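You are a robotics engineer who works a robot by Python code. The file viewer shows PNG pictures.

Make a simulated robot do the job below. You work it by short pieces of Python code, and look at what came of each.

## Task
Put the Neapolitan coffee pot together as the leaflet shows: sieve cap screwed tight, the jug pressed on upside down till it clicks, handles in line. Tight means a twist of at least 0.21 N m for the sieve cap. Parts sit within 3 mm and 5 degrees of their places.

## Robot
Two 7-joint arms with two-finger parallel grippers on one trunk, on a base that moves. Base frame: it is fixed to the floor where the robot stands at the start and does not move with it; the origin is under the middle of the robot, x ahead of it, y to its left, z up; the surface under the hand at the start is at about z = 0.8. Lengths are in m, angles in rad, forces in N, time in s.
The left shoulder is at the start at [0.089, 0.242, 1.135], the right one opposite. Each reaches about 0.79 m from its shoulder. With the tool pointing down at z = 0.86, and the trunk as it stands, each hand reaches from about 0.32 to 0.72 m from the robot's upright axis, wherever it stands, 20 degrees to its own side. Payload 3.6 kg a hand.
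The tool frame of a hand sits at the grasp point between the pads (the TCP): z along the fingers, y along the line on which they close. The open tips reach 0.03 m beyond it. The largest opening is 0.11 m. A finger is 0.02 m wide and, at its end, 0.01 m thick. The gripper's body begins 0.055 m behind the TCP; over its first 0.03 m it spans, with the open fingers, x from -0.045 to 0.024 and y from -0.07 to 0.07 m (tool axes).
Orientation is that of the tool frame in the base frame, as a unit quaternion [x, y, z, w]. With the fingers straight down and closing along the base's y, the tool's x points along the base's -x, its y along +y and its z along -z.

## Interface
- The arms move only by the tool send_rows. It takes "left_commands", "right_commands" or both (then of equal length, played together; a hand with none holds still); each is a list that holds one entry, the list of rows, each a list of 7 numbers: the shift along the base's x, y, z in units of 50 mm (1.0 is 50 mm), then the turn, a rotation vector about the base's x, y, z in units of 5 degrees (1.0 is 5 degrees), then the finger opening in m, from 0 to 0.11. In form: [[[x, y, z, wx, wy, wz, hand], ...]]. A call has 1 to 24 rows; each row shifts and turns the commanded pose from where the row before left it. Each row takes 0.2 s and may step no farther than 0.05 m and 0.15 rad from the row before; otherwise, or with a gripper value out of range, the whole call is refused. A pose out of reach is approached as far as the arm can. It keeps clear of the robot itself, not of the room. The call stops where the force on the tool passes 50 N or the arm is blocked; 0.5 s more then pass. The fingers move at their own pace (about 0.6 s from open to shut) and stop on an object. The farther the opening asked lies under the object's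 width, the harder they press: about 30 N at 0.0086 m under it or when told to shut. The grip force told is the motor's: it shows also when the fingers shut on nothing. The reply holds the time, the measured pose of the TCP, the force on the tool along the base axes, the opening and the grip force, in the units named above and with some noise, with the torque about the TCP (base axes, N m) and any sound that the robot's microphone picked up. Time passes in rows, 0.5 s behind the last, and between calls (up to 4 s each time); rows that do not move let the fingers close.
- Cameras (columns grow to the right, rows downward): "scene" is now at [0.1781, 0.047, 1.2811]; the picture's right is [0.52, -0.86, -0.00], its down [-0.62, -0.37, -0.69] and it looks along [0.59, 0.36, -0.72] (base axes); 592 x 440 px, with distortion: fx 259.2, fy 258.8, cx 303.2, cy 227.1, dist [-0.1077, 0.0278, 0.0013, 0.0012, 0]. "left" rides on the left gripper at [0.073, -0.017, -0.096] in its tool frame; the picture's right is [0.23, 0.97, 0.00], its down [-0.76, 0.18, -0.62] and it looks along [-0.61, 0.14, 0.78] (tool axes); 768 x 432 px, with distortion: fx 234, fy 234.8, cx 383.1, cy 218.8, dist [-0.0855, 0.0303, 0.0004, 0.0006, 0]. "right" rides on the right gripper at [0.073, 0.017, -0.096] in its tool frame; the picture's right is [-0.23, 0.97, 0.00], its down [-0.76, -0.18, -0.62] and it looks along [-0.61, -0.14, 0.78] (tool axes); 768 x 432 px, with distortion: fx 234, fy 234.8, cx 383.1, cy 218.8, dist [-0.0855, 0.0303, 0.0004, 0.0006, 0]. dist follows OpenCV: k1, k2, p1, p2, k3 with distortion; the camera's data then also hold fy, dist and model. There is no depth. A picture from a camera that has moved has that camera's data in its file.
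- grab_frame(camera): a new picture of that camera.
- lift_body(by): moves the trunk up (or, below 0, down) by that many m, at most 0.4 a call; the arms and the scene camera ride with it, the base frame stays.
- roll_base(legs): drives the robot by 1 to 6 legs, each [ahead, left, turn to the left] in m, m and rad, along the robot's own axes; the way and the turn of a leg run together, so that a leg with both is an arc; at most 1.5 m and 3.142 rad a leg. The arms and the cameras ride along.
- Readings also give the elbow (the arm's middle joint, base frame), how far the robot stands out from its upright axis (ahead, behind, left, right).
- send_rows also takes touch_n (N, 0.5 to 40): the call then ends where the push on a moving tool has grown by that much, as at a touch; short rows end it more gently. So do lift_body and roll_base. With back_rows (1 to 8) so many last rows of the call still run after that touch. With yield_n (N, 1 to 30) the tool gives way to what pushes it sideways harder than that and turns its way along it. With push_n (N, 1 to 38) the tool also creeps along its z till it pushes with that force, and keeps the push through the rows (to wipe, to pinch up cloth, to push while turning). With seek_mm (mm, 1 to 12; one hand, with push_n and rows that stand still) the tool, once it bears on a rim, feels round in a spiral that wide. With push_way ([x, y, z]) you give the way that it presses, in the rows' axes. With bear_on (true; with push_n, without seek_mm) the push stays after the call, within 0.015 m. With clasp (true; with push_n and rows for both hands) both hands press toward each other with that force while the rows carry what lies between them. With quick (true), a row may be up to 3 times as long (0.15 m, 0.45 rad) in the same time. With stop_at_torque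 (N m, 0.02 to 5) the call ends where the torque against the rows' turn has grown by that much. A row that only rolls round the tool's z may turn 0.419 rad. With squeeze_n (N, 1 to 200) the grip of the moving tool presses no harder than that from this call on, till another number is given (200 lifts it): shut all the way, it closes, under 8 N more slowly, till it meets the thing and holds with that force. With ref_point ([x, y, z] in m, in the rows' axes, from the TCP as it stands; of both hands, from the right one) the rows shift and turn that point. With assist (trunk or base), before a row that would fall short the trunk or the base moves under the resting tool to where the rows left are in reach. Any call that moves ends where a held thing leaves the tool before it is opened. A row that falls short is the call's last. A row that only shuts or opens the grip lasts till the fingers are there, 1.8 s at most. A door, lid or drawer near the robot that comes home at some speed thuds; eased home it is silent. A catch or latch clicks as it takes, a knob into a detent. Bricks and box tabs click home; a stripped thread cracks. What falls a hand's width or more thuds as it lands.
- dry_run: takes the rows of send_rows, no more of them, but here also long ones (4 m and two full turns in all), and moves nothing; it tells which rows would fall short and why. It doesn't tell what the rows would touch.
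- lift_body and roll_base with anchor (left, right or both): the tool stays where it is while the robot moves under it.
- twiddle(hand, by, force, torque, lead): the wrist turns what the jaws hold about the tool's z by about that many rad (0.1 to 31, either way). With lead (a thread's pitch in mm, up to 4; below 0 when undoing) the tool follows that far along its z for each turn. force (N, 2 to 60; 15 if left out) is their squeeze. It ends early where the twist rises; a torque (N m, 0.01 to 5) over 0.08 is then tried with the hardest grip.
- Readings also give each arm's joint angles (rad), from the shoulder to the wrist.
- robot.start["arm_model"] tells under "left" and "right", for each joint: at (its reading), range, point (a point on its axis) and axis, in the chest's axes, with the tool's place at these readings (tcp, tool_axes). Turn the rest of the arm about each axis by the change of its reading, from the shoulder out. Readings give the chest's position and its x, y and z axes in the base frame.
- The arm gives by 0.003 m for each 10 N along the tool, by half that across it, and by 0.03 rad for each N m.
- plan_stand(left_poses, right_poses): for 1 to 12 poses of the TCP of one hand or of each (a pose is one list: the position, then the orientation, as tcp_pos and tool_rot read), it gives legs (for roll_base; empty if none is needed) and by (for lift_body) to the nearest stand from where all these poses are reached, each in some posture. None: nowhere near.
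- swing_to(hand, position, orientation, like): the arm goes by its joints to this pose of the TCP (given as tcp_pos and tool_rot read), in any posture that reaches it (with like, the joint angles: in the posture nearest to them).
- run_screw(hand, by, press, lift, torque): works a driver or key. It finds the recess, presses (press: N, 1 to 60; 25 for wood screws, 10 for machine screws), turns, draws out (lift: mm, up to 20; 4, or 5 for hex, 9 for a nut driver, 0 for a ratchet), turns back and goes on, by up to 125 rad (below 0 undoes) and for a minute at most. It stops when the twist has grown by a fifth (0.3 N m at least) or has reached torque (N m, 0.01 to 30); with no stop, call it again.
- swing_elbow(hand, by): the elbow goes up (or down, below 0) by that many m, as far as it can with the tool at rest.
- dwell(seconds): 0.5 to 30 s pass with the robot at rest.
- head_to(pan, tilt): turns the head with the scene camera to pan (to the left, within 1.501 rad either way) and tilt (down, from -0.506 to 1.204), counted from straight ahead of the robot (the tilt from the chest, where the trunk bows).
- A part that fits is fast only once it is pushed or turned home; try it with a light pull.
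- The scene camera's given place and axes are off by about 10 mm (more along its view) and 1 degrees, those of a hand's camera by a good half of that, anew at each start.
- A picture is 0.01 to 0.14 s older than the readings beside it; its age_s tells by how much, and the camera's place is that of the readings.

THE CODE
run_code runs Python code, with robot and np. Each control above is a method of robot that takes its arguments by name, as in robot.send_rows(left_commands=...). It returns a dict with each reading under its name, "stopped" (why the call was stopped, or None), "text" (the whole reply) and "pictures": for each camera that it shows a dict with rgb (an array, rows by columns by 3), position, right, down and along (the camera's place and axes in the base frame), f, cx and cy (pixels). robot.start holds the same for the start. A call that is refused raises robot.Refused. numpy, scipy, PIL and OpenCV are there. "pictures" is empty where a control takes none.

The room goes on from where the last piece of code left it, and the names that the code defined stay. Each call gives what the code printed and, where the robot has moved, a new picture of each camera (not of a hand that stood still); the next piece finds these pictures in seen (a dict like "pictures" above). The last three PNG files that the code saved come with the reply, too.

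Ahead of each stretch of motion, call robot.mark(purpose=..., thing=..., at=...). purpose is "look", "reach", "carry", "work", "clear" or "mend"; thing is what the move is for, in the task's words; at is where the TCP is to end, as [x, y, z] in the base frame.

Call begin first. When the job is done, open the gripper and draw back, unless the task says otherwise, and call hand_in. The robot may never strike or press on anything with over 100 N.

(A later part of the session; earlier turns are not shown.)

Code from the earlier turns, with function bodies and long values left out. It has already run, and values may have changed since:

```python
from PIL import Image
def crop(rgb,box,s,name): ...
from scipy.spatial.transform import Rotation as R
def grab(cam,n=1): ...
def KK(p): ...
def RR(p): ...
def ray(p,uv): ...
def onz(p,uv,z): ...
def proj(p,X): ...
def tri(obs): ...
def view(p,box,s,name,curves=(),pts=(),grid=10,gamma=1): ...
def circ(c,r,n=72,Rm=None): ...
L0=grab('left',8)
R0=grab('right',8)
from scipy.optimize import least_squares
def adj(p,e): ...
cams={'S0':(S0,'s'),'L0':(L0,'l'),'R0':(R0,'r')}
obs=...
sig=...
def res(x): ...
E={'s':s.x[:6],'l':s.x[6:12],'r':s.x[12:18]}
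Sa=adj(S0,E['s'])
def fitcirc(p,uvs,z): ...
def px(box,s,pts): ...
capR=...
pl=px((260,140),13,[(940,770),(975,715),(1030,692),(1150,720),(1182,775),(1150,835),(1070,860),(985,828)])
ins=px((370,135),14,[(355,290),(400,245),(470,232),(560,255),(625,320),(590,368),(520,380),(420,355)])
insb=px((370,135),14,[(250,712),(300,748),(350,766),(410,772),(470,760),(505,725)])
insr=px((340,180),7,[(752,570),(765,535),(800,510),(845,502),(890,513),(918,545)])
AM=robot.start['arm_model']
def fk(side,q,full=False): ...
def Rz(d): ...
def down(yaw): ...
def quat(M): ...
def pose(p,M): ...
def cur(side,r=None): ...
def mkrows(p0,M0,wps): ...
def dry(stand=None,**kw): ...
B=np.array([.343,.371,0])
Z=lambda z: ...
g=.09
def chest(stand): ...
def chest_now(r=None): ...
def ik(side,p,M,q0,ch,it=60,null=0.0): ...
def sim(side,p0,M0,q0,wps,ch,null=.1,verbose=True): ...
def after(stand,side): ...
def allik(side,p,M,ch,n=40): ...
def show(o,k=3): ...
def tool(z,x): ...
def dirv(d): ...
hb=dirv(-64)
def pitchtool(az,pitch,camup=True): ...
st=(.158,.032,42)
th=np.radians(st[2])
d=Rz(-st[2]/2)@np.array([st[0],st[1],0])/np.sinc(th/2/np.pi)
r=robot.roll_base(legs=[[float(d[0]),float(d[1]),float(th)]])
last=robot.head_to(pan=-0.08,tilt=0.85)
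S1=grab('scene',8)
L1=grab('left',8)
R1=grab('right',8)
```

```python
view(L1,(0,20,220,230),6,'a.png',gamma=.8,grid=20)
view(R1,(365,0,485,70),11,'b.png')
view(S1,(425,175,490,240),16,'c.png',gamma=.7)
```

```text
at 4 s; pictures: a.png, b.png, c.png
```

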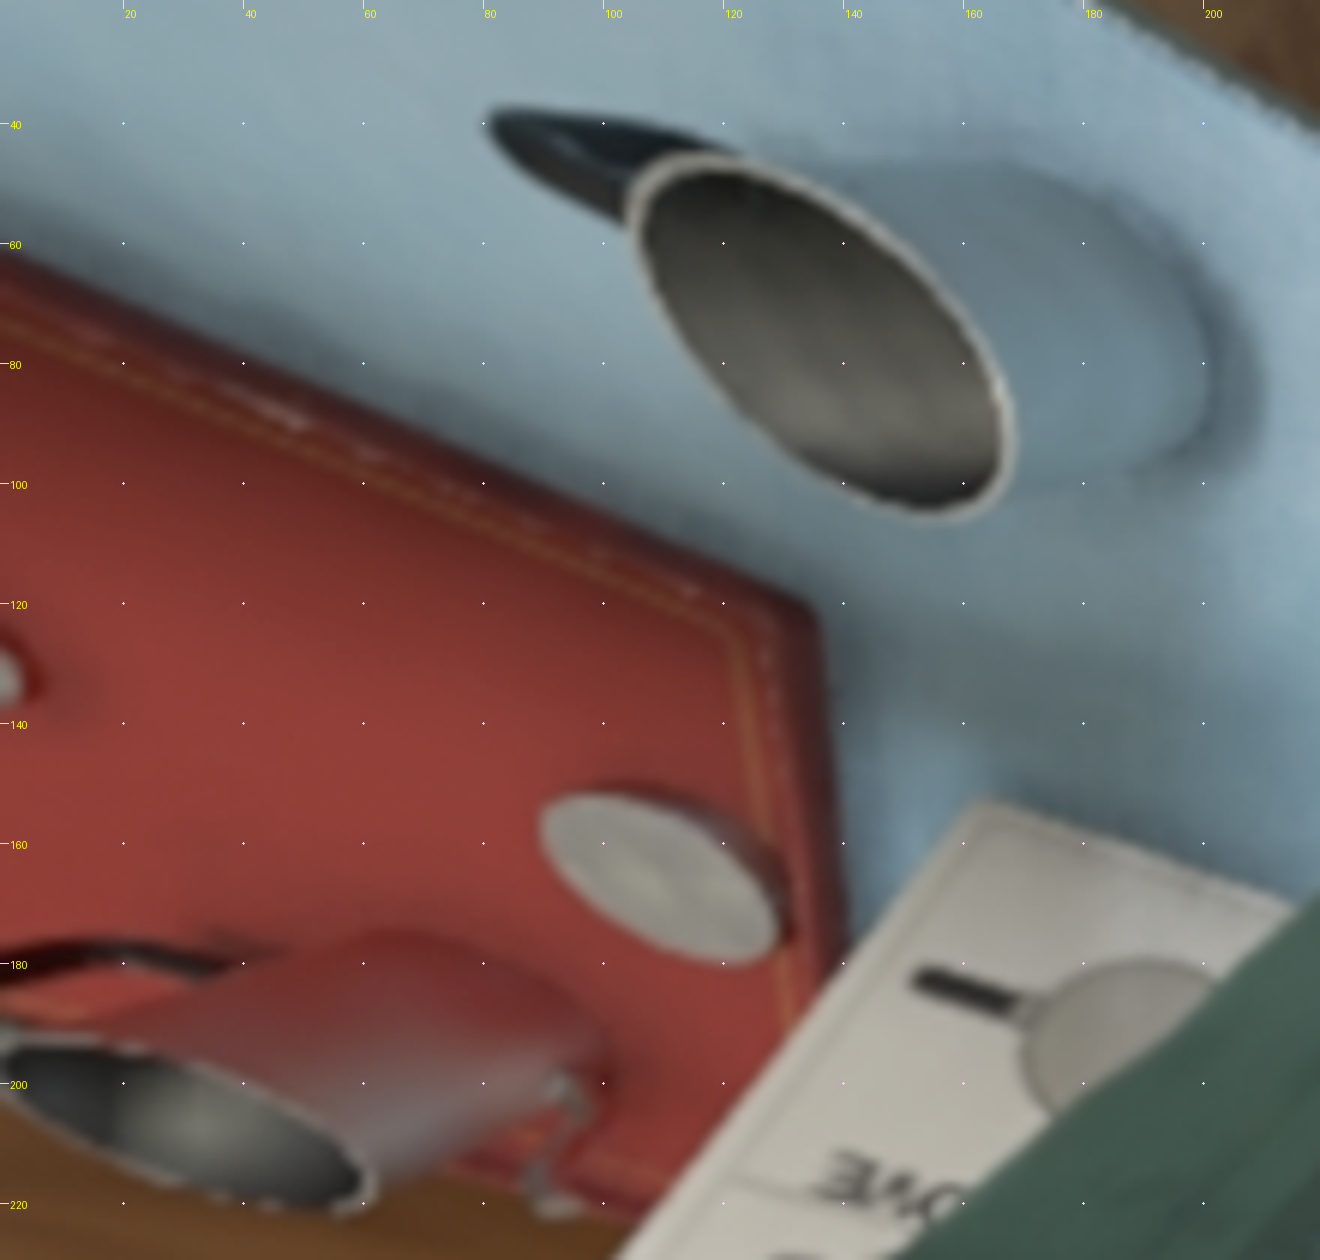

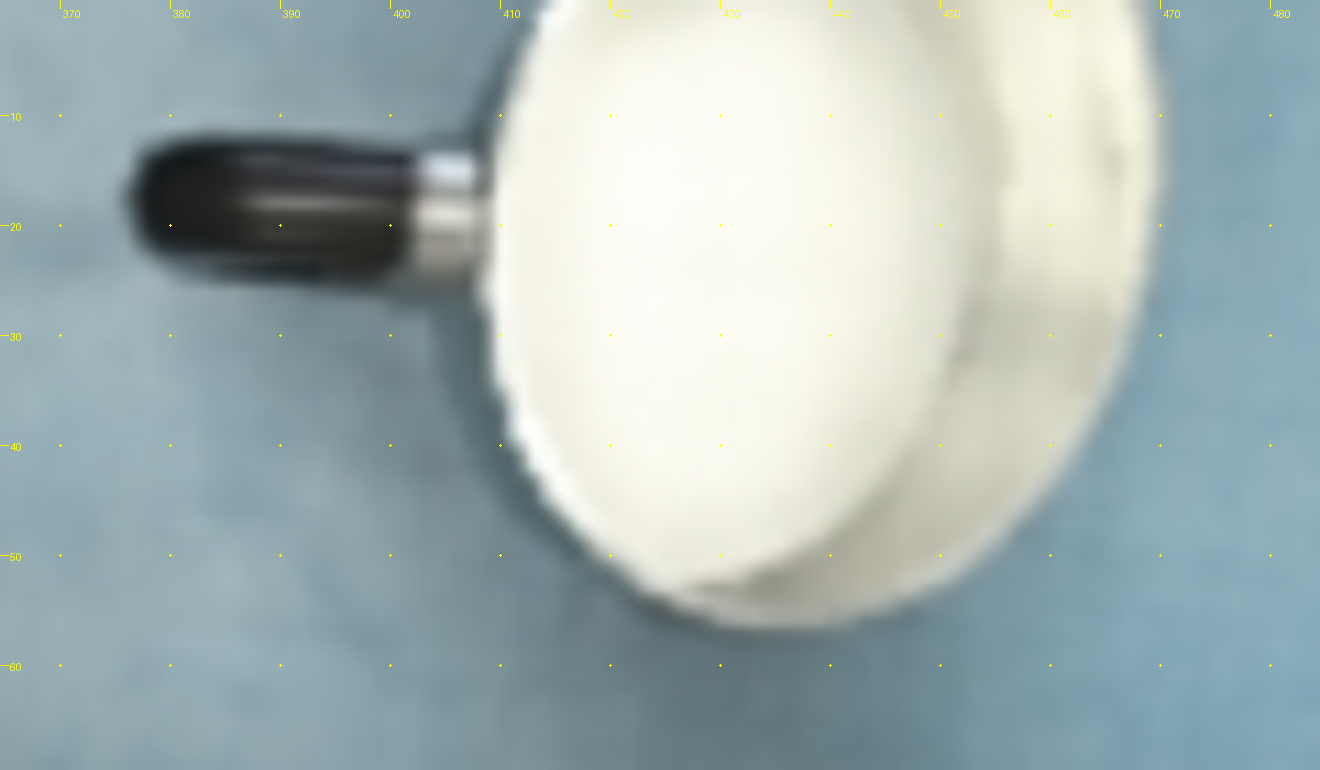

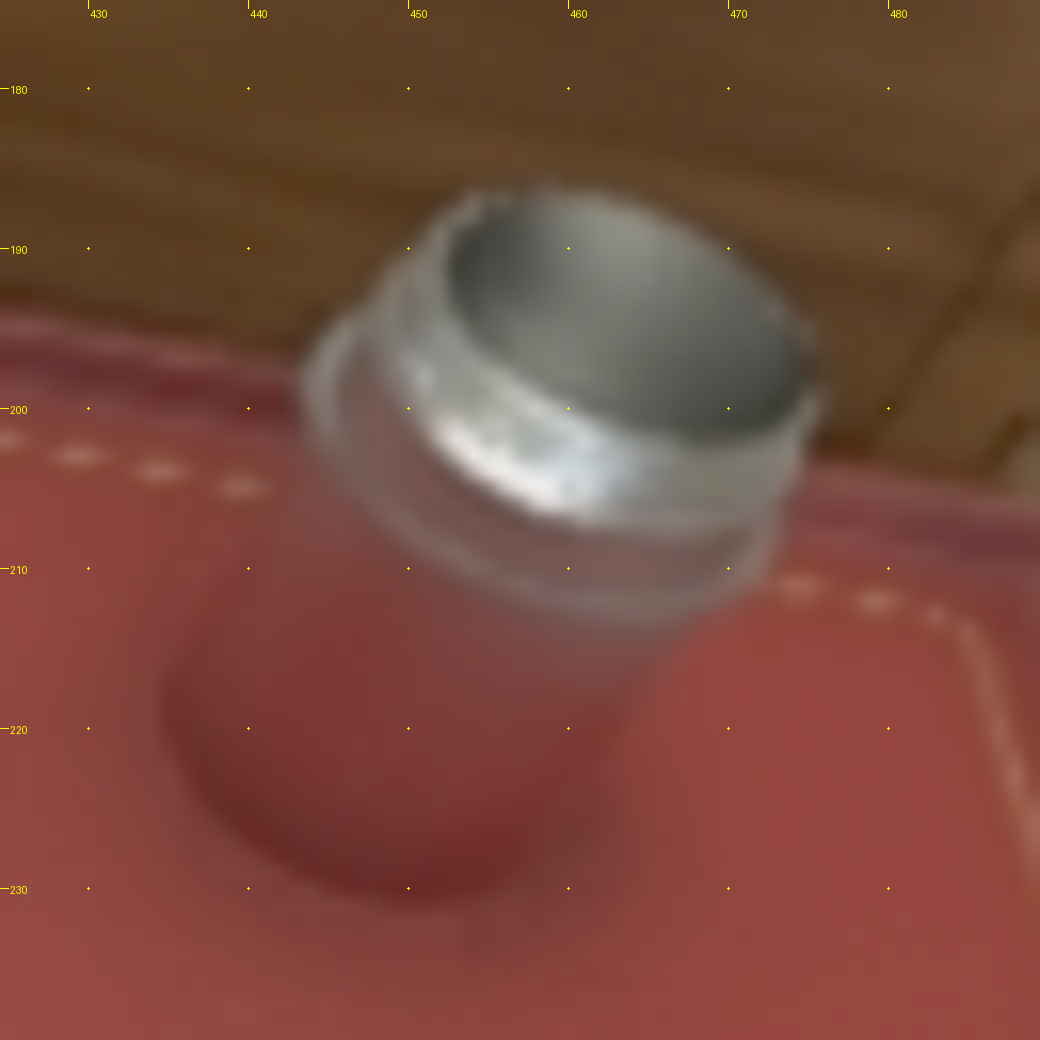

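```python
cams.update({'S1':(S1,'s'),'L1':(L1,'l'),'R1':(R1,'r')})
def addp(c,box,s,d):
    for n,q in d.items(): obs.setdefault(n,{})[c]=tuple(px(box,s,[q])[0])
cobs={}
def addc(c,box,s,d):
    for n,q in d.items(): cobs.setdefault(n,{})[c]=px(box,s,q)
for n in('cap','boiler','plate','tc','tc1'): obs.pop(n)
addp('S1',(275,165),6,{'g1':(103,603),'g2':(262,115),'g3':(1427,877),'g4':(1265,292),'spout':(287,95),'knob':(650,404),'mount':(547,158)})
addp('S1',(85,95),6,{'leaf':(1100,933),'leafb':(1197,594),'leafl':(137,808)})
addp('R1',(150,100),6,{'g1':(1288,158),'g2':(1277,875),'spout':(1205,872),'knob':(692,535),'mount':(877,840),'leaf':(1500,252)})
addp('L1',(0,20),6,{'g1':(735,632),'leaf':(978,797)})
addc('L0',(275,60),13,{'boiler':[(345,480),(358,385),(395,310),(455,240),(348,570),(385,665),(435,730),(505,790),(600,835),(690,847),(790,830),(870,788),(925,715)]})
addc('S0',(180,220),14,{'boiler':[(205,430),(225,350),(290,275),(380,222),(480,205),(570,220),(635,272),(660,350),(640,435),(580,505),(490,553),(390,577),(300,566),(235,515)]})
addc('L1',(0,20),6,{'boiler':[(633,220),(655,175),(705,160),(780,177),(860,222),(940,300),(997,385),(1008,445),(985,497),(930,515),(850,495),(760,435),(690,355),(645,280)]})
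addc('R1',(365,0),11,{'boiler':[(552,8),(515,110),(492,290),(505,390),(545,475),(610,550),(680,598),(780,620),(880,605),(980,550),(1070,450),(1130,310),(1152,170),(1135,40)]})
cobs['cap']={'R0':capR}
addc('R1',(150,100),6,{'cap':[(1116,490),(1140,432),(1208,404),(1280,430),(1314,495),(1288,556),(1222,580),(1148,552)],
 'jug':[(881,865),(905,820),(965,802),(1040,820),(1085,878),(1062,930),(1000,950),(925,930)],
 'neck':[(104,868),(118,843),(150,836),(210,855),(260,893),(278,925),(262,947),(225,952),(170,930),(125,897)],
 'insb':[(285,660),(325,648),(380,665),(420,695),(438,730)],
 'plate':[(643,478),(662,438),(710,422),(765,450),(797,508),(782,548),(735,564),(668,532)]})
addc('L1',(0,20),6,{'cap':[(540,825),(560,798),(605,792),(680,812),(750,866),(781,925),(765,957),(720,966),(640,940),(570,885)],
 'jug':[(5,1060),(60,1038),(160,1048),(270,1095),(345,1150),(372,1190),(330,1212),(230,1197),(120,1155),(40,1108)]})
addc('L0',(240,155),9,{'cap':[(633,570),(660,512),(740,483),(830,515),(880,595),(855,658),(775,684),(680,650)],'plate':[(136,685),(158,638),(210,622),(280,650),(322,712),(305,758),(255,773)]})
addc('S0',(260,140),13,{'cap':[(162,730),(205,660),(315,625),(410,650),(453,715),(410,785),(200,783)]})
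cobs['plate']['S0']=pl
addc('S1',(275,165),6,{'cap':[(144,382),(168,338),(222,321),(278,340),(301,385),(278,428),(222,445),(165,425)],
 'plate':[(570,440),(585,408),(625,394),(685,422),(700,457),(683,490),(642,501),(592,482)],
 'jug':[(378,105),(400,70),(455,60),(520,80),(546,122),(522,156),(468,167),(405,148)]})
addc('S1',(425,175),16,{'neck':[(442,265),(470,205),(550,188),(660,212),(760,280),(818,370),(795,425),(710,447),(600,425),(490,355)],
 'insb':[(160,710),(185,790),(250,855),(330,895),(420,910),(500,890)],
 'flange':[(300,385),(325,465),(400,545),(500,597),(620,622),(720,608),(775,560)]})
cobs['neck']['S0']=ins;cobs['insb']['S0']=insb;cobs['insb']['R0']=insr
addc('S0',(260,140),13,{'jug':[(548,220),(585,165),(690,135),(795,162),(845,225),(805,278),(700,300),(595,275)]})
CI={'boiler':[.343,.371,.88,.033],'cap':[.605,.38,.827,.03],'jug':[.731,.363,.89,.034],'neck':[.847,.139,.91,.027],'insb':[.847,.139,.813,.03],'plate':[.685,.243,.818,.026],'flange':[.847,.139,.88,.034]}
PI={}
def cres(p,uv,c):
    X=onz(p,uv,c[2]);d=X[:,:2]-c[:2];a=np.arctan2(d[:,1],d[:,0])
    Q=np.c_[c[0]+c[3]*np.cos(a),c[1]+c[3]*np.sin(a),np.full(len(a),c[2])]
    Q2=np.c_[c[0]+c[3]*np.cos(a+.01),c[1]+c[3]*np.sin(a+.01),np.full(len(a),c[2])]
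    u=proj(p,Q);t=proj(p,Q2)-u;t/=np.linalg.norm(t,axis=1)[:,None];e=uv-u
    return e[:,0]*t[:,1]-e[:,1]*t[:,0]
CAM={}
extra=lambda D,Cc:[]
def BA(verbose=True):
    global E
    pn=[n for n in obs if len(obs[n])>1];cn=list(cobs);vn=list(cams)
    for n in pn:
        if n not in PI: PI[n]=tri([(adj(cams[c][0],E[cams[c][1]]),np.array(uv)) for c,uv in obs[n].items()])[0]
    def un(x):
        Ee={'s':x[:6],'l':x[6:12],'r':x[12:18]};k=18
        V=dict(zip(vn,x[k:k+6*len(vn)].reshape(-1,6)));k+=6*len(vn)
        D=dict(zip(pn,x[k:k+3*len(pn)].reshape(-1,3)));k+=3*len(pn)
        return Ee,V,D,dict(zip(cn,x[k:].reshape(-1,4)))
    def res(x,rep=False):
        Ee,V,D,Cc=un(x);o=[];Cm={k:adj(p,Ee[t]+V[k]) for k,(p,t) in cams.items()}
        for n in pn:
            for c,uv in obs[n].items():
                e=proj(Cm[c],D[n])[0]-uv;o+=list(e/.6)
                if rep and np.abs(e).max()>1.2:print('  res',n,c,e)
        for n in cn:
            for c,uv in cobs[n].items():
                e=cres(Cm[c],uv,Cc[n]);o+=list(e/.6)
                if rep and np.sqrt((e**2).mean())>.6:print('  res',n,c,np.round(e,1))
        for t in Ee:o+=list(Ee[t]/sig[t])
        for k in vn:o+=list(V[k]/np.array([.0004]*3+[.0015]*3))
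        o+=[(D['g1'][2]-D[n][2])/.0003 for n in('g2','g3','g4')]+[(Cc['insb'][2]-D['g1'][2])/.001]
        o+=list((Cc['neck'][:2]-Cc['insb'][:2])/.0003)+list((Cc['neck'][:2]-Cc['flange'][:2])/.0003)+list((D['knob'][:2]-Cc['plate'][:2])/.0005)
        o+=list(extra(D,Cc))
        if rep: CAM.update(Cm)
        return np.array(o)
    x0=np.r_[E['s'],E['l'],E['r'],np.zeros(6*len(vn)),np.ravel([PI[n] for n in pn]),np.ravel([CI[n] for n in cn])]
    s=least_squares(res,x0,loss='soft_l1',x_scale=.001,max_nfev=25)
    res(s.x,True);E,V,D,Cc=un(s.x);PI.update(D);CI.update(Cc)
    sd=un(np.sqrt(np.diag(np.linalg.pinv(s.jac.T@s.jac))))
    if verbose:
        print('cost',s.cost,len(s.fun))
        for t in E:print(t,E[t],sd[0][t])
        for n in pn:print(n,D[n],sd[2][n])
        for n in cn:print(n,Cc[n],sd[3][n])
import time;t=time.time();BA();print(time.time()-t)
```

```text
Traceback (most recent call last):
  File "code15", line 82, in <module>
    import time;t=time.time();BA();print(time.time()-t)
                              ~~^^
  File "code15", line 74, in BA
    s=least_squares(res,x0,loss='soft_l1',x_scale=.001,max_nfev=25)
  File "code15", line 68, in res
    o+=[(D['g1'][2]-D[n][2])/.0003 for n in('g2','g3','g4')]+[(Cc['insb'][2]-D['g1'][2])/.001]
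                    ~^^^
KeyError: 'g4'
at 4 s; pictures: none, as the robot has not moved
```

```python
obs['g4']['S0']=(427.2,175.1)
import time;t=time.time();BA();print(time.time()-t)
```

```text
res jug L1 [ 0.7 -0.1 -0.9  0.3  1.4  0.5 -0.3 -0.3  0.1  0.5]
cost 41.65534029838303 375
s [-0.007   0.0018 -0.0034 -0.012  -0.0036 -0.0181] [0.0036 0.0028 0.0036 0.0036 0.0053 0.004 ]
l [ 0.0034  0.0012  0.0087 -0.001  -0.0014 -0.0015] [0.0022 0.0025 0.0039 0.004  0.0038 0.0039]
r [ 0.0001  0.0009  0.0021  0.0044 -0.0021  0.0132] [0.002  0.0024 0.0043 0.0039 0.0034 0.0039]
g1 [0.5092 0.3589 0.812 ] [0.0038 0.0025 0.0059]
g2 [0.7582 0.4748 0.812 ] [0.0061 0.0041 0.0059]
g3 [ 0.6996 -0.0507  0.812 ] [0.0058 0.0039 0.0059]
leaf [0.5053 0.4246 0.8096] [0.0039 0.0028 0.0059]
leafb [0.6676 0.5224 0.8092] [0.0066 0.0063 0.0077]
spout [0.7065 0.4295 0.8789] [0.0056 0.0037 0.0057]
knob [0.6862 0.2448 0.8417] [0.0054 0.003  0.0059]
mount [0.7466 0.3303 0.8749] [0.0063 0.0034 0.006 ]
tab [ 0.5688 -0.2646  0.7915] [0.0059 0.0058 0.0078]
g4 [0.9502 0.0658 0.812 ] [0.0084 0.0044 0.0059]
boiler [0.3461 0.3748 0.8791 0.033 ] [0.0026 0.002  0.0054 0.0003]
cap [0.6083 0.3834 0.824  0.0307] [0.0046 0.003  0.0058 0.0003]
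jug [0.7373 0.3662 0.8847 0.0327] [0.0058 0.0034 0.0056 0.0004]
neck [0.849  0.1399 0.9056 0.026 ] [0.0068 0.0037 0.0054 0.0004]
insb [0.8489 0.1398 0.8114 0.03  ] [0.0068 0.0037 0.006  0.0007]
plate [0.6862 0.2447 0.8181 0.0252] [0.0054 0.003  0.006  0.0004]
flange [0.849  0.1399 0.8782 0.0345] [0.0068 0.0037 0.0057 0.001 ]
10.293653011322021
at 4 s; pictures: none, as the robot has not moved
```

```python
from scipy.ndimage import gaussian_filter1d
def path(p0,M0,g0,wps,v=.04,w=.13,n=None,blend=.8):
    # dense samples along the waypoints, corners rounded, eased at both ends
    Ps=[p0];Qs=[quat(M0)];Gs=[g0];L=0;p,M,g=p0,M0,g0
    for p1,M1,g1 in wps:
        p1=np.array(p1,float);rv=R.from_matrix(M1@M.T).as_rotvec()
        l=max(np.linalg.norm(p1-p)/v,np.linalg.norm(rv)/w,.05);k=max(int(round(l*20)),1);L+=l
        for i in range(1,k+1):
            s=i/k;Ps.append(p+(p1-p)*s);q=quat(R.from_rotvec(rv*s).as_matrix()@M)
            Qs.append(q if q@Qs[-1]>0 else -q);Gs.append(g+(g1-g)*s)
        p,M,g=p1,M1,g1
    A=np.c_[np.array(Ps),np.array(Qs),Gs]
    if len(wps)>1 and blend:
        k=int(80*blend)+1;Ap=np.pad(A,((k,k),(0,0)),mode='reflect',reflect_type='odd');A=gaussian_filter1d(Ap,20*blend*.6,axis=0)[k:-k]
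    if n is None:n=int(np.ceil(L))+1
    sp=np.minimum(1,np.minimum(np.arange(n)+1,n-np.arange(n))/2.);s=np.cumsum(sp)/sp.sum()
    out=[]
    for x in s*(len(A)-1):
        a=np.array([np.interp(x,np.arange(len(A)),A[:,j]) for j in range(8)])
        out.append((a[:3],R.from_quat(a[3:7]).as_matrix(),float(np.clip(a[7],0,.11))))
    return out
G={'left':.11,'right':.11}
def brief(r,sides=('left','right')):
    print('t',r['t'],'stopped:',r['stopped'])
    for s in sides:
        p,M=cur(s,r)
        print(s,p,'z',np.round(M[:,2],3),'yaw %.1f'%(np.degrees(np.arctan2(M[1,1],M[0,1]))-90),'F',r[s+'_force'],'T',r[s+'_torque'],'open',r[s+'_opening'],r[s+'_gripper_force'],'q',r[s+'_joint angles'])
    std=set(robot.start)
    for k in r:
        if k not in std:print('  ',k,':',r[k])
    ex=[l for l in r['text'].split('\n') if l.split(':')[0] not in r]
    if ex:print(ex)
def plan(v=.04,w=.13,n=None,blend=.8,**kw):
    ps={s:path(*cur(s),G[s],wps,v,w,n,blend) for s,wps in kw.items()}
    n=max(len(p) for p in ps.values())
    ps={s:path(*cur(s),G[s],wps,v,w,n,blend) for s,wps in kw.items()}
    return {s:mkrows(*cur(s),p) for s,p in ps.items()}
def check(rows):
    n=len(next(iter(rows.values())))
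    if n>24:
        k=int(np.ceil(n/24));r2={}
        for s,rw in rows.items():
            o=[]
            for i in range(0,n,k):
                a=np.array(rw[i:i+k]);Q=R.identity()
                for x in a:Q=R.from_rotvec(np.radians(x[3:6]*5))*Q
                o.append([float(x) for x in np.r_[a[:,:3].sum(0),np.degrees(Q.as_rotvec())/5,a[-1,6]]])
            r2[s]=o
        rows=r2
    t=robot.dry_run(**{s+'_commands':[rw] for s,rw in rows.items()})['text'];print(n,'rows:',t);return 'every row' in t
def run(rows,quiet=False,**kw):
    global last
    n=len(next(iter(rows.values())))
    for i in range(0,n,24):
        last=robot.send_rows(**{s+'_commands':[rw[i:i+24]] for s,rw in rows.items()},**kw)
        for s,rw in rows.items():G[s]=rw[i:i+24][-1][6]
        if last['stopped']:break
    if not quiet:brief(last,list(rows))
    return last
I=np.array([.849,.140,0])
rows=plan(right=[(np.array([.80,.16,1.02]),down(-15),.09),(I+Z(.955),down(-15),.09)])
if check(rows):
    robot.mark(purpose='reach',thing='insert (filter tube) of the coffee pot',at=[.849,.140,.912])
    run(rows)
    R2=grab('right',6);S2=grab('scene',6)
    view(adj(R2,E['r']),(260,20,520,260),4,'a.png',curves=[circ(CI[n][:3],CI[n][3]) for n in('neck','flange','insb')],grid=20)
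```

```text
14 rows: every row is in reach
t 7.5 stopped: None
right [0.8513 0.1391 0.9541] z [-0.001  0.004 -1.   ] yaw -15.1 F [0.9, 0.0, 0.2] T [-0.03, 0.0, -0.04] open 0.0892 0.0 q [2.058, 0.876, -2.03, 1.292, -1.831, 1.677, -2.29]
   right joints allow a turn about the tool's z of : [5.411, -0.698]
at 8 s; pictures: scene, right, a.png
```

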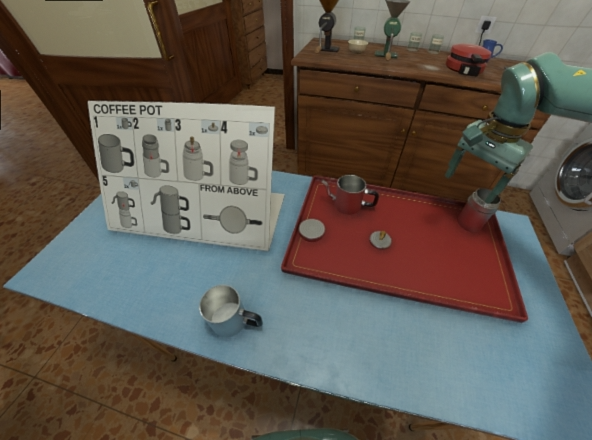

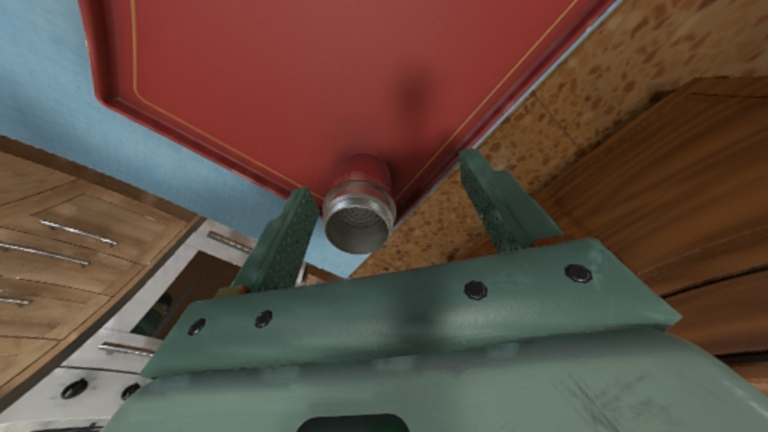

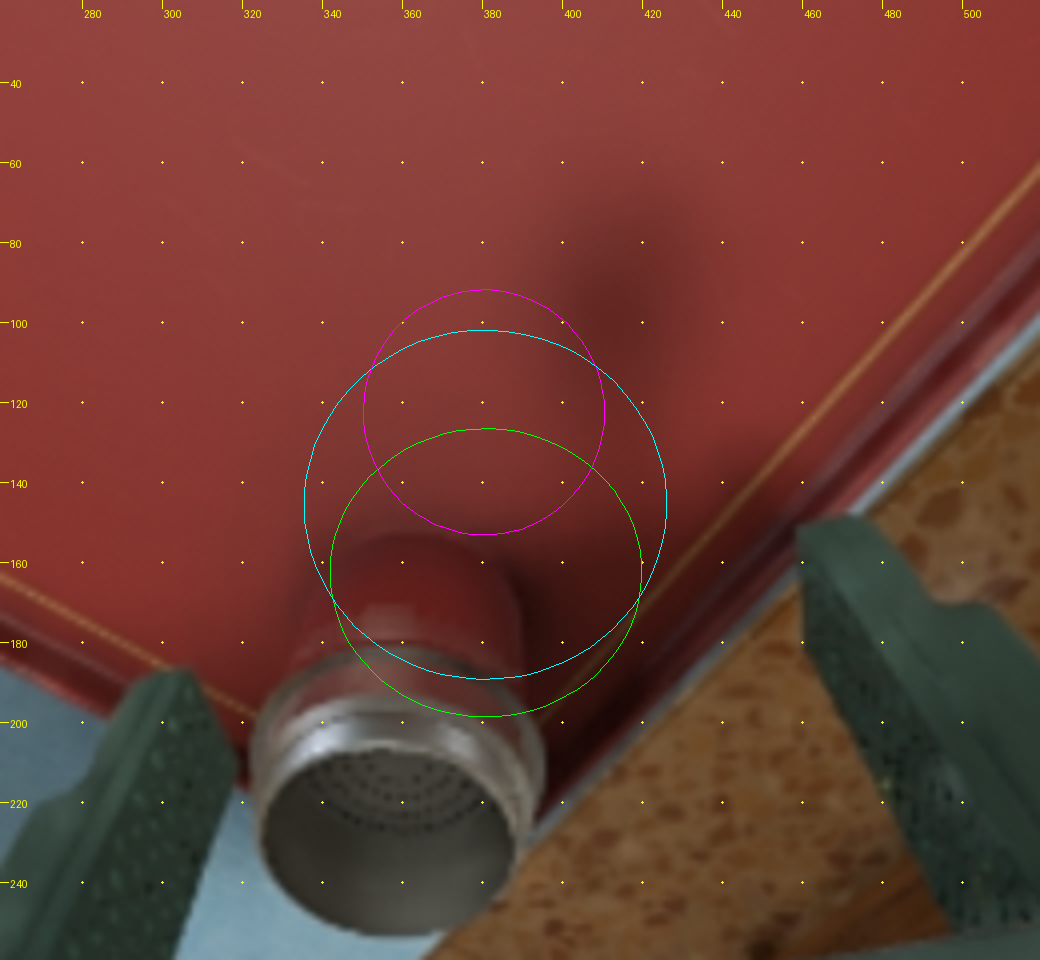

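```python
print(last['text'])
R2b=grab('right',4)
print(np.abs(R2b['rgbf']-R2['rgbf'])[140:260,310:410].mean())
view(R2,(305,140,415,262),9,'a.png',gamma=.7)
view(S2,(430,140,530,245),10,'b.png',gamma=.7)
view(R2,(90,50,200,130),9,'c.png',gamma=.7)
```

```text
t: 7.5
left_tcp_pos: [0.0894, 0.5857, 1.1426]
left_tool_rot: [-0.365, 0.931, 0.0, -0.001]
left_force: [-0.3, 0.4, 0.0]
left_torque: [0.03, -0.01, 0.03]
left_opening: 0.1101
left_gripper_force: 0.0
left_joint angles: [0.564, 2.386, -0.288, 2.009, 2.861, -1.721, 0.632]
left_elbow: [-0.1294, 0.3977, 1.3506]
right_tcp_pos: [0.8513, 0.1391, 0.9541]
right_tool_rot: [0.131, 0.991, 0.002, -0.001]
right_force: [0.9, 0.0, 0.2]
right_torque: [-0.03, 0.0, -0.04]
right_opening: 0.0892
right_gripper_force: 0.0
right_joint angles: [2.058, 0.876, -2.03, 1.292, -1.831, 1.677, -2.29]
right_elbow: [0.6967, -0.1032, 1.1887]
right joints allow a turn about the tool's z of: [5.411, -0.698]
trunk travel left (down, up): [-0.252, 0.511]
robot x, y, heading: [0.1584, 0.0344, 0.746]
stands out: [0.642, 0.289, 0.532, 0.536]
chest position: [0.2096, 0.0819, 1.1385]
chest axes: [[0.721, 0.6651, -0.1942], [-0.678, 0.735, 0.0001], [0.1428, 0.1316, 0.981]]
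head pan, tilt: [-0.08, 0.85]
1.6482453703703703
at 8 s; pictures: a.png, b.png, c.png
```

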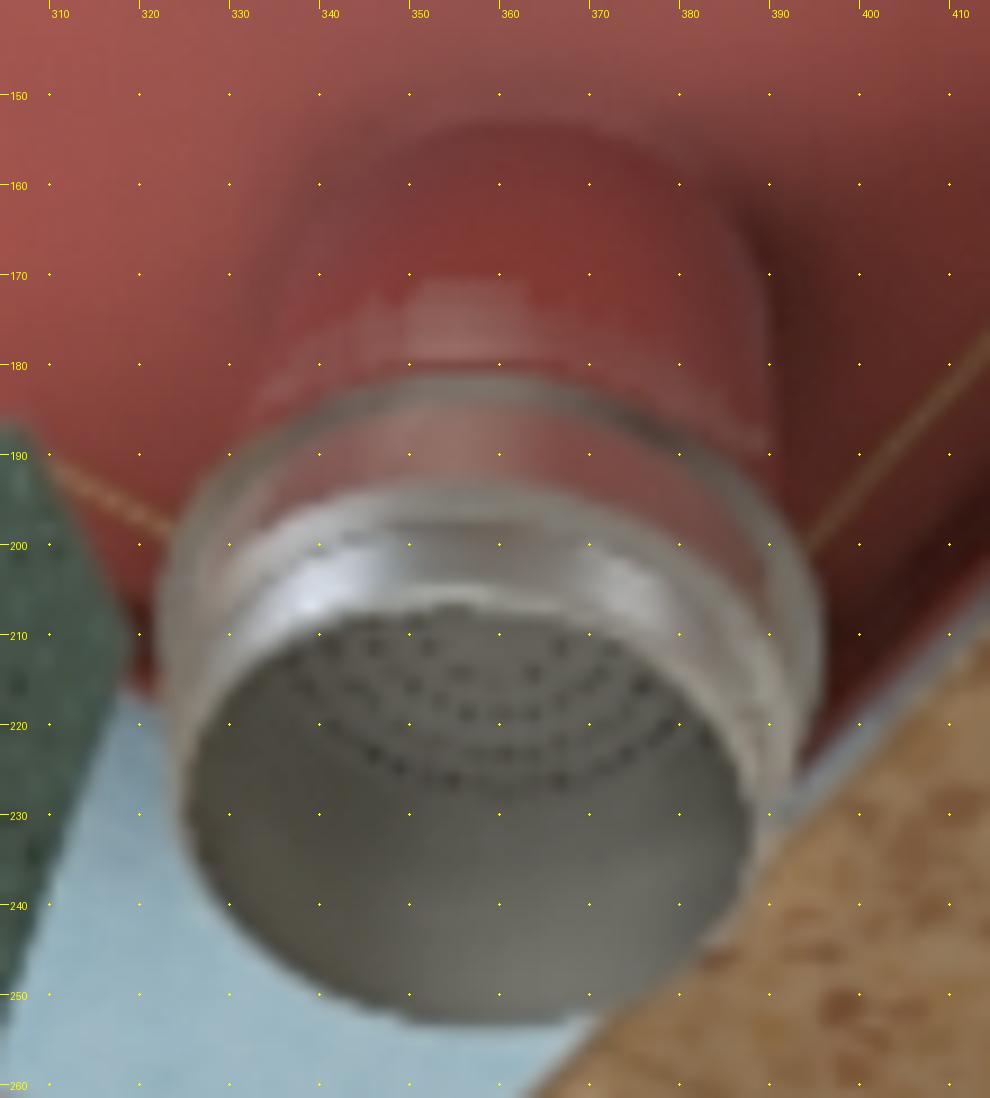

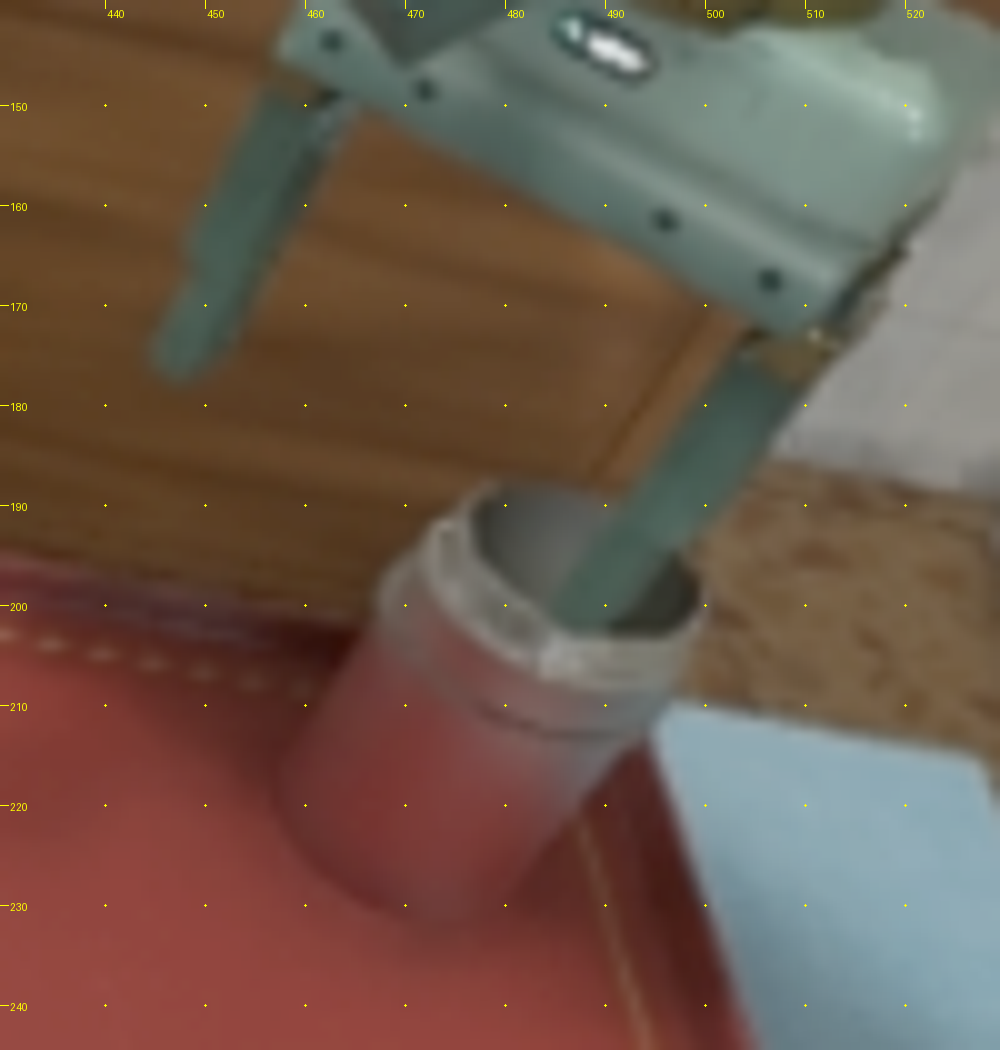

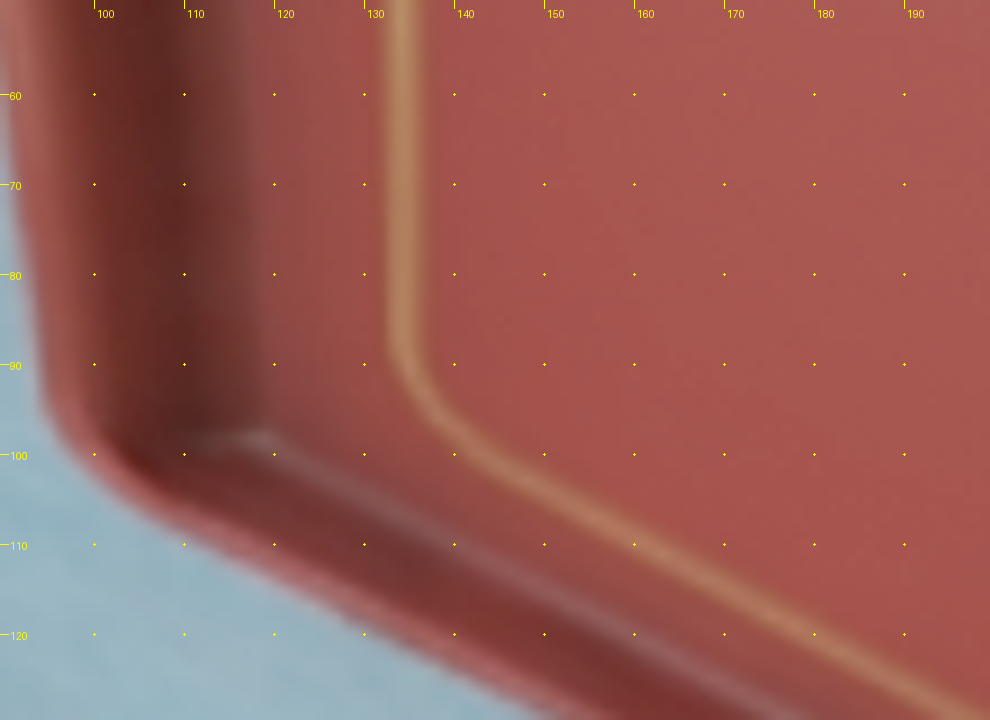

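```python
def multi(items,name,s=8,gamma=.6,cols=4):
    ims=[]
    for p,box in items:
        view(p,box,s,'_t.png',gamma=gamma);ims.append(Image.open('_t.png').copy())
    w=max(i.width for i in ims);h=max(i.height for i in ims)
    o=Image.new('RGB',(w*cols,h*((len(ims)-1)//cols+1)))
    for k,i in enumerate(ims):o.paste(i,((k%cols)*w,(k//cols)*h))
    import os;os.remove('_t.png');o.save(name)
bx=lambda u,v,h=24:(u-h,v-h,u+h,v+h)
multi([(R0,bx(290,205)),(R0,bx(490,162)),(R2,bx(305,200)),(R2,bx(470,166)),(L0,bx(268,162)),(L1,bx(476,204)),(S1,bx(200,170)),(S1,bx(304,168))],'a.png')
multi([(R0,bx(197,326)),(R0,bx(263,318)),(R0,bx(476,290)),(R0,bx(579,273)),(L0,bx(149,292)),(L0,bx(267,309)),(L0,bx(510,336)),(L0,bx(586,343))],'b.png')
view(S1,(170,90,320,130),9,'c.png',gamma=.7)
```

```text
at 8 s; pictures: a.png, b.png, c.png
```

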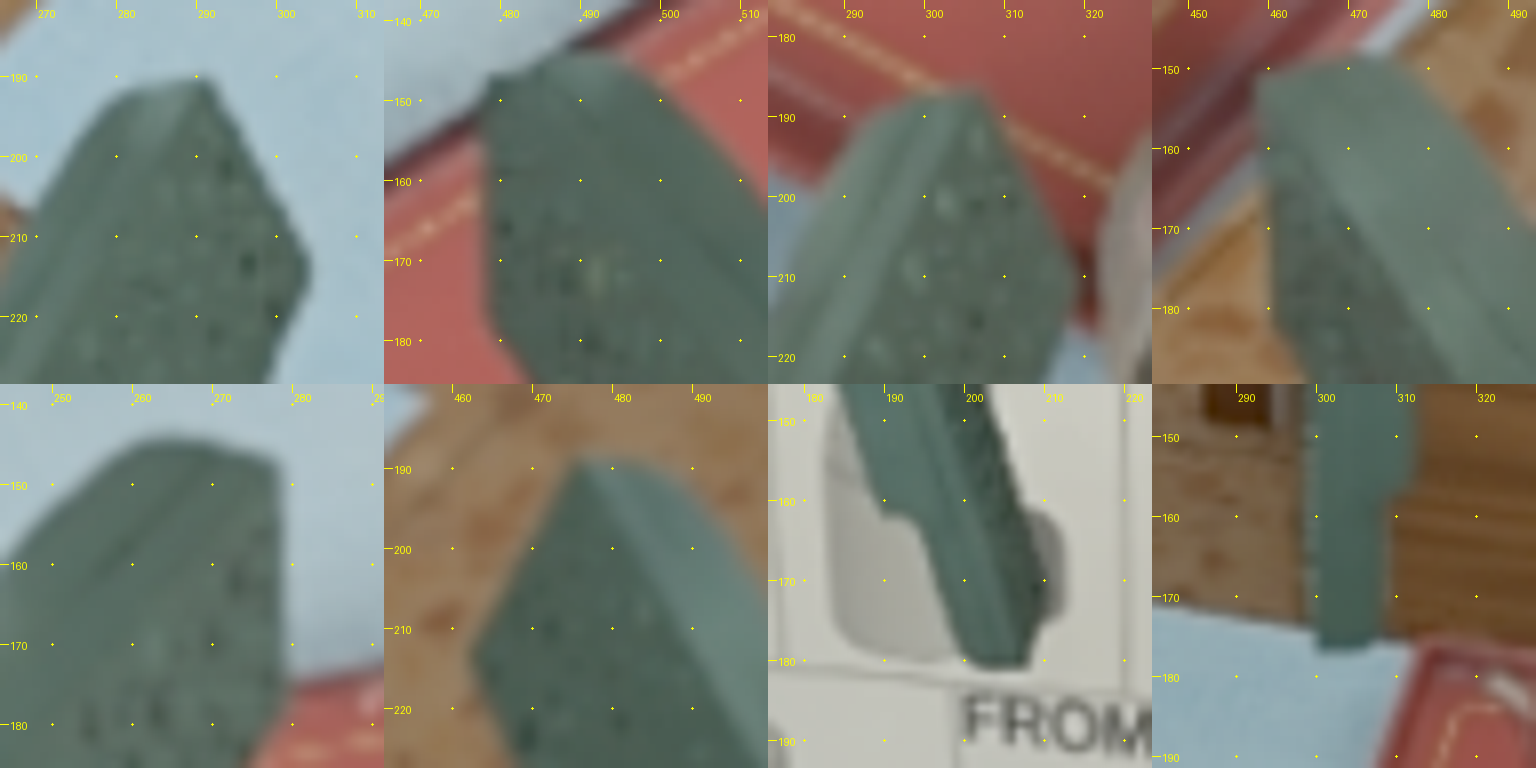

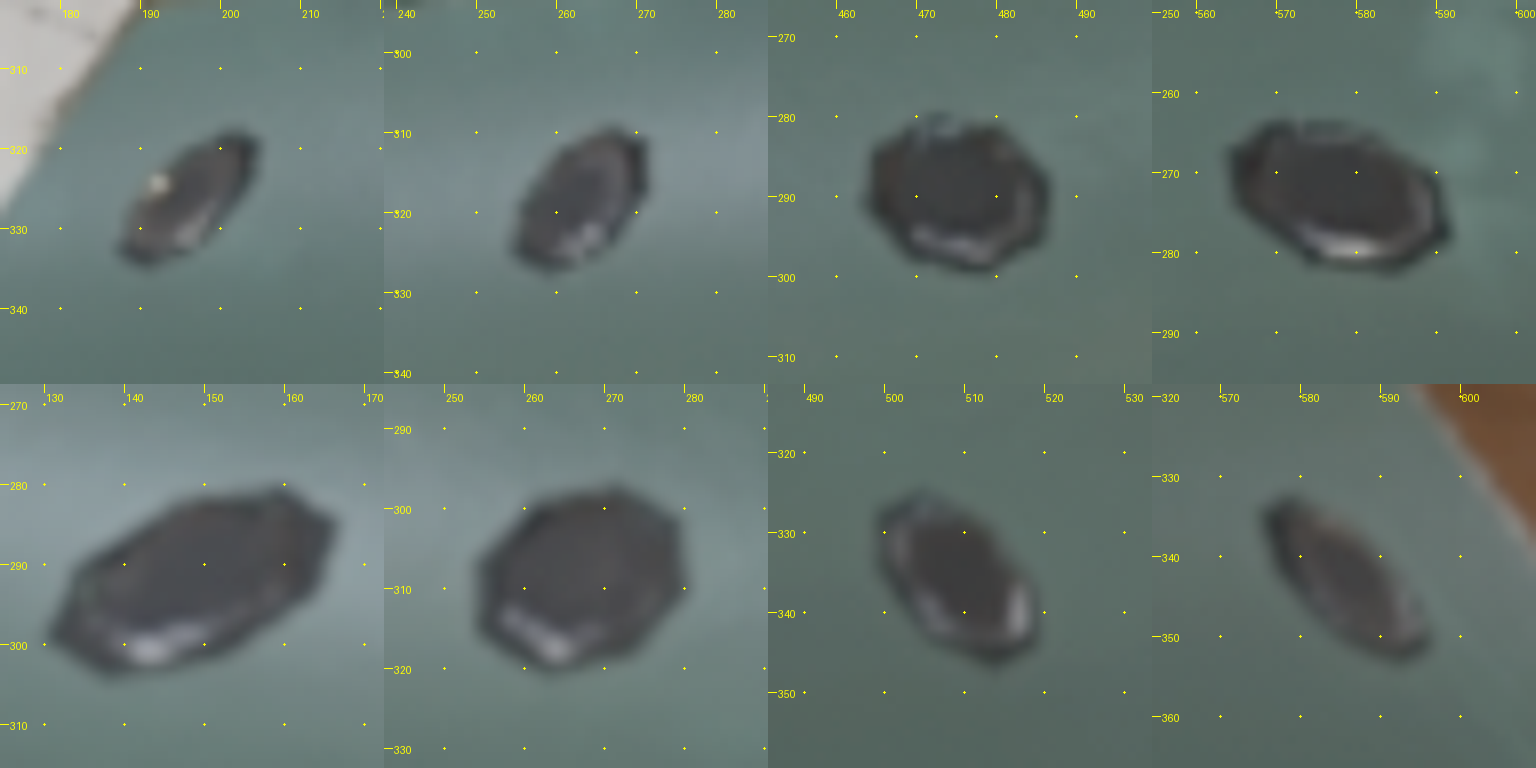

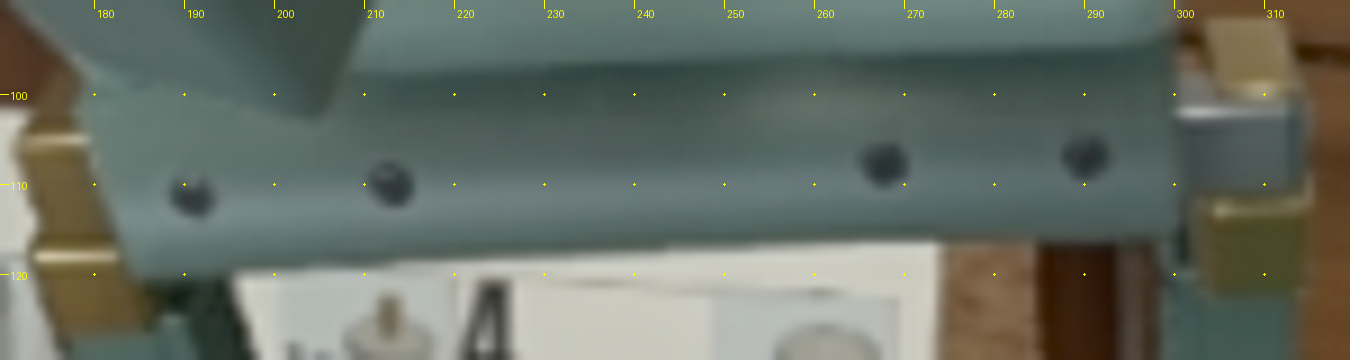

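```python
def camrel(p,pos,q):
    M=R.from_quat(q).as_matrix();return M.T@(p['position']-np.array(pos)),M.T@RR(p)
A=[camrel(R0,robot.start['right_tcp_pos'],robot.start['right_tool_rot']),camrel(R1,[0.4557,0.364,1.1122],[-0.364,0.931,-0.001,-0.001]),camrel(R2,last['right_tcp_pos'],last['right_tool_rot'])]
Bq=[camrel(L0,robot.start['left_tcp_pos'],robot.start['left_tool_rot']),camrel(L1,[0.0892,0.586,1.1424],[-0.365,0.931,0.0,-0.001])]
for a in A+Bq:print(a[0],a[1].T.ravel())
for s,p in(('right',R0),('left',L0)):
    P,O=fk(s,AM[s]['at']);cp,ca=chest_now(robot.start);print(cp+ca@P,(ca@O).T@(p['position']-cp-ca@P))
P,O=fk('right',last['right_joint angles']);cp,ca=chest_now();print(cp+ca@P,(ca@O).T@(R2['position']-cp-ca@P))
```

```text
[ 0.0719  0.0182 -0.0943] [-0.2273  0.9738  0.0009 -0.7612 -0.1771 -0.6238 -0.6073 -0.1425  0.7816]
[ 0.072   0.0165 -0.0948] [-0.2284  0.9736  0.0001 -0.7606 -0.1784 -0.6243 -0.6077 -0.1427  0.7812]
[ 0.0715  0.0169 -0.0965] [-0.227   0.9739 -0.0025 -0.7603 -0.1788 -0.6244 -0.6086 -0.1399  0.7811]
[ 0.0717 -0.019  -0.0974] [ 0.2281  0.9736 -0.0003 -0.7619  0.1783 -0.6227 -0.6062  0.1423  0.7825]
[ 0.0725 -0.0176 -0.0953] [ 0.2261  0.9741  0.0006 -0.761   0.177  -0.6241 -0.608   0.1407  0.7813]
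[0.4434 0.0397 1.1117] [ 0.0712  0.0195 -0.0936]
[0.3244 0.4513 1.1424] [ 0.072  -0.0165 -0.0954]
[0.8513 0.1402 0.9547] [ 0.0711  0.016  -0.096 ]
at 8 s; pictures: none, as the robot has not moved
```

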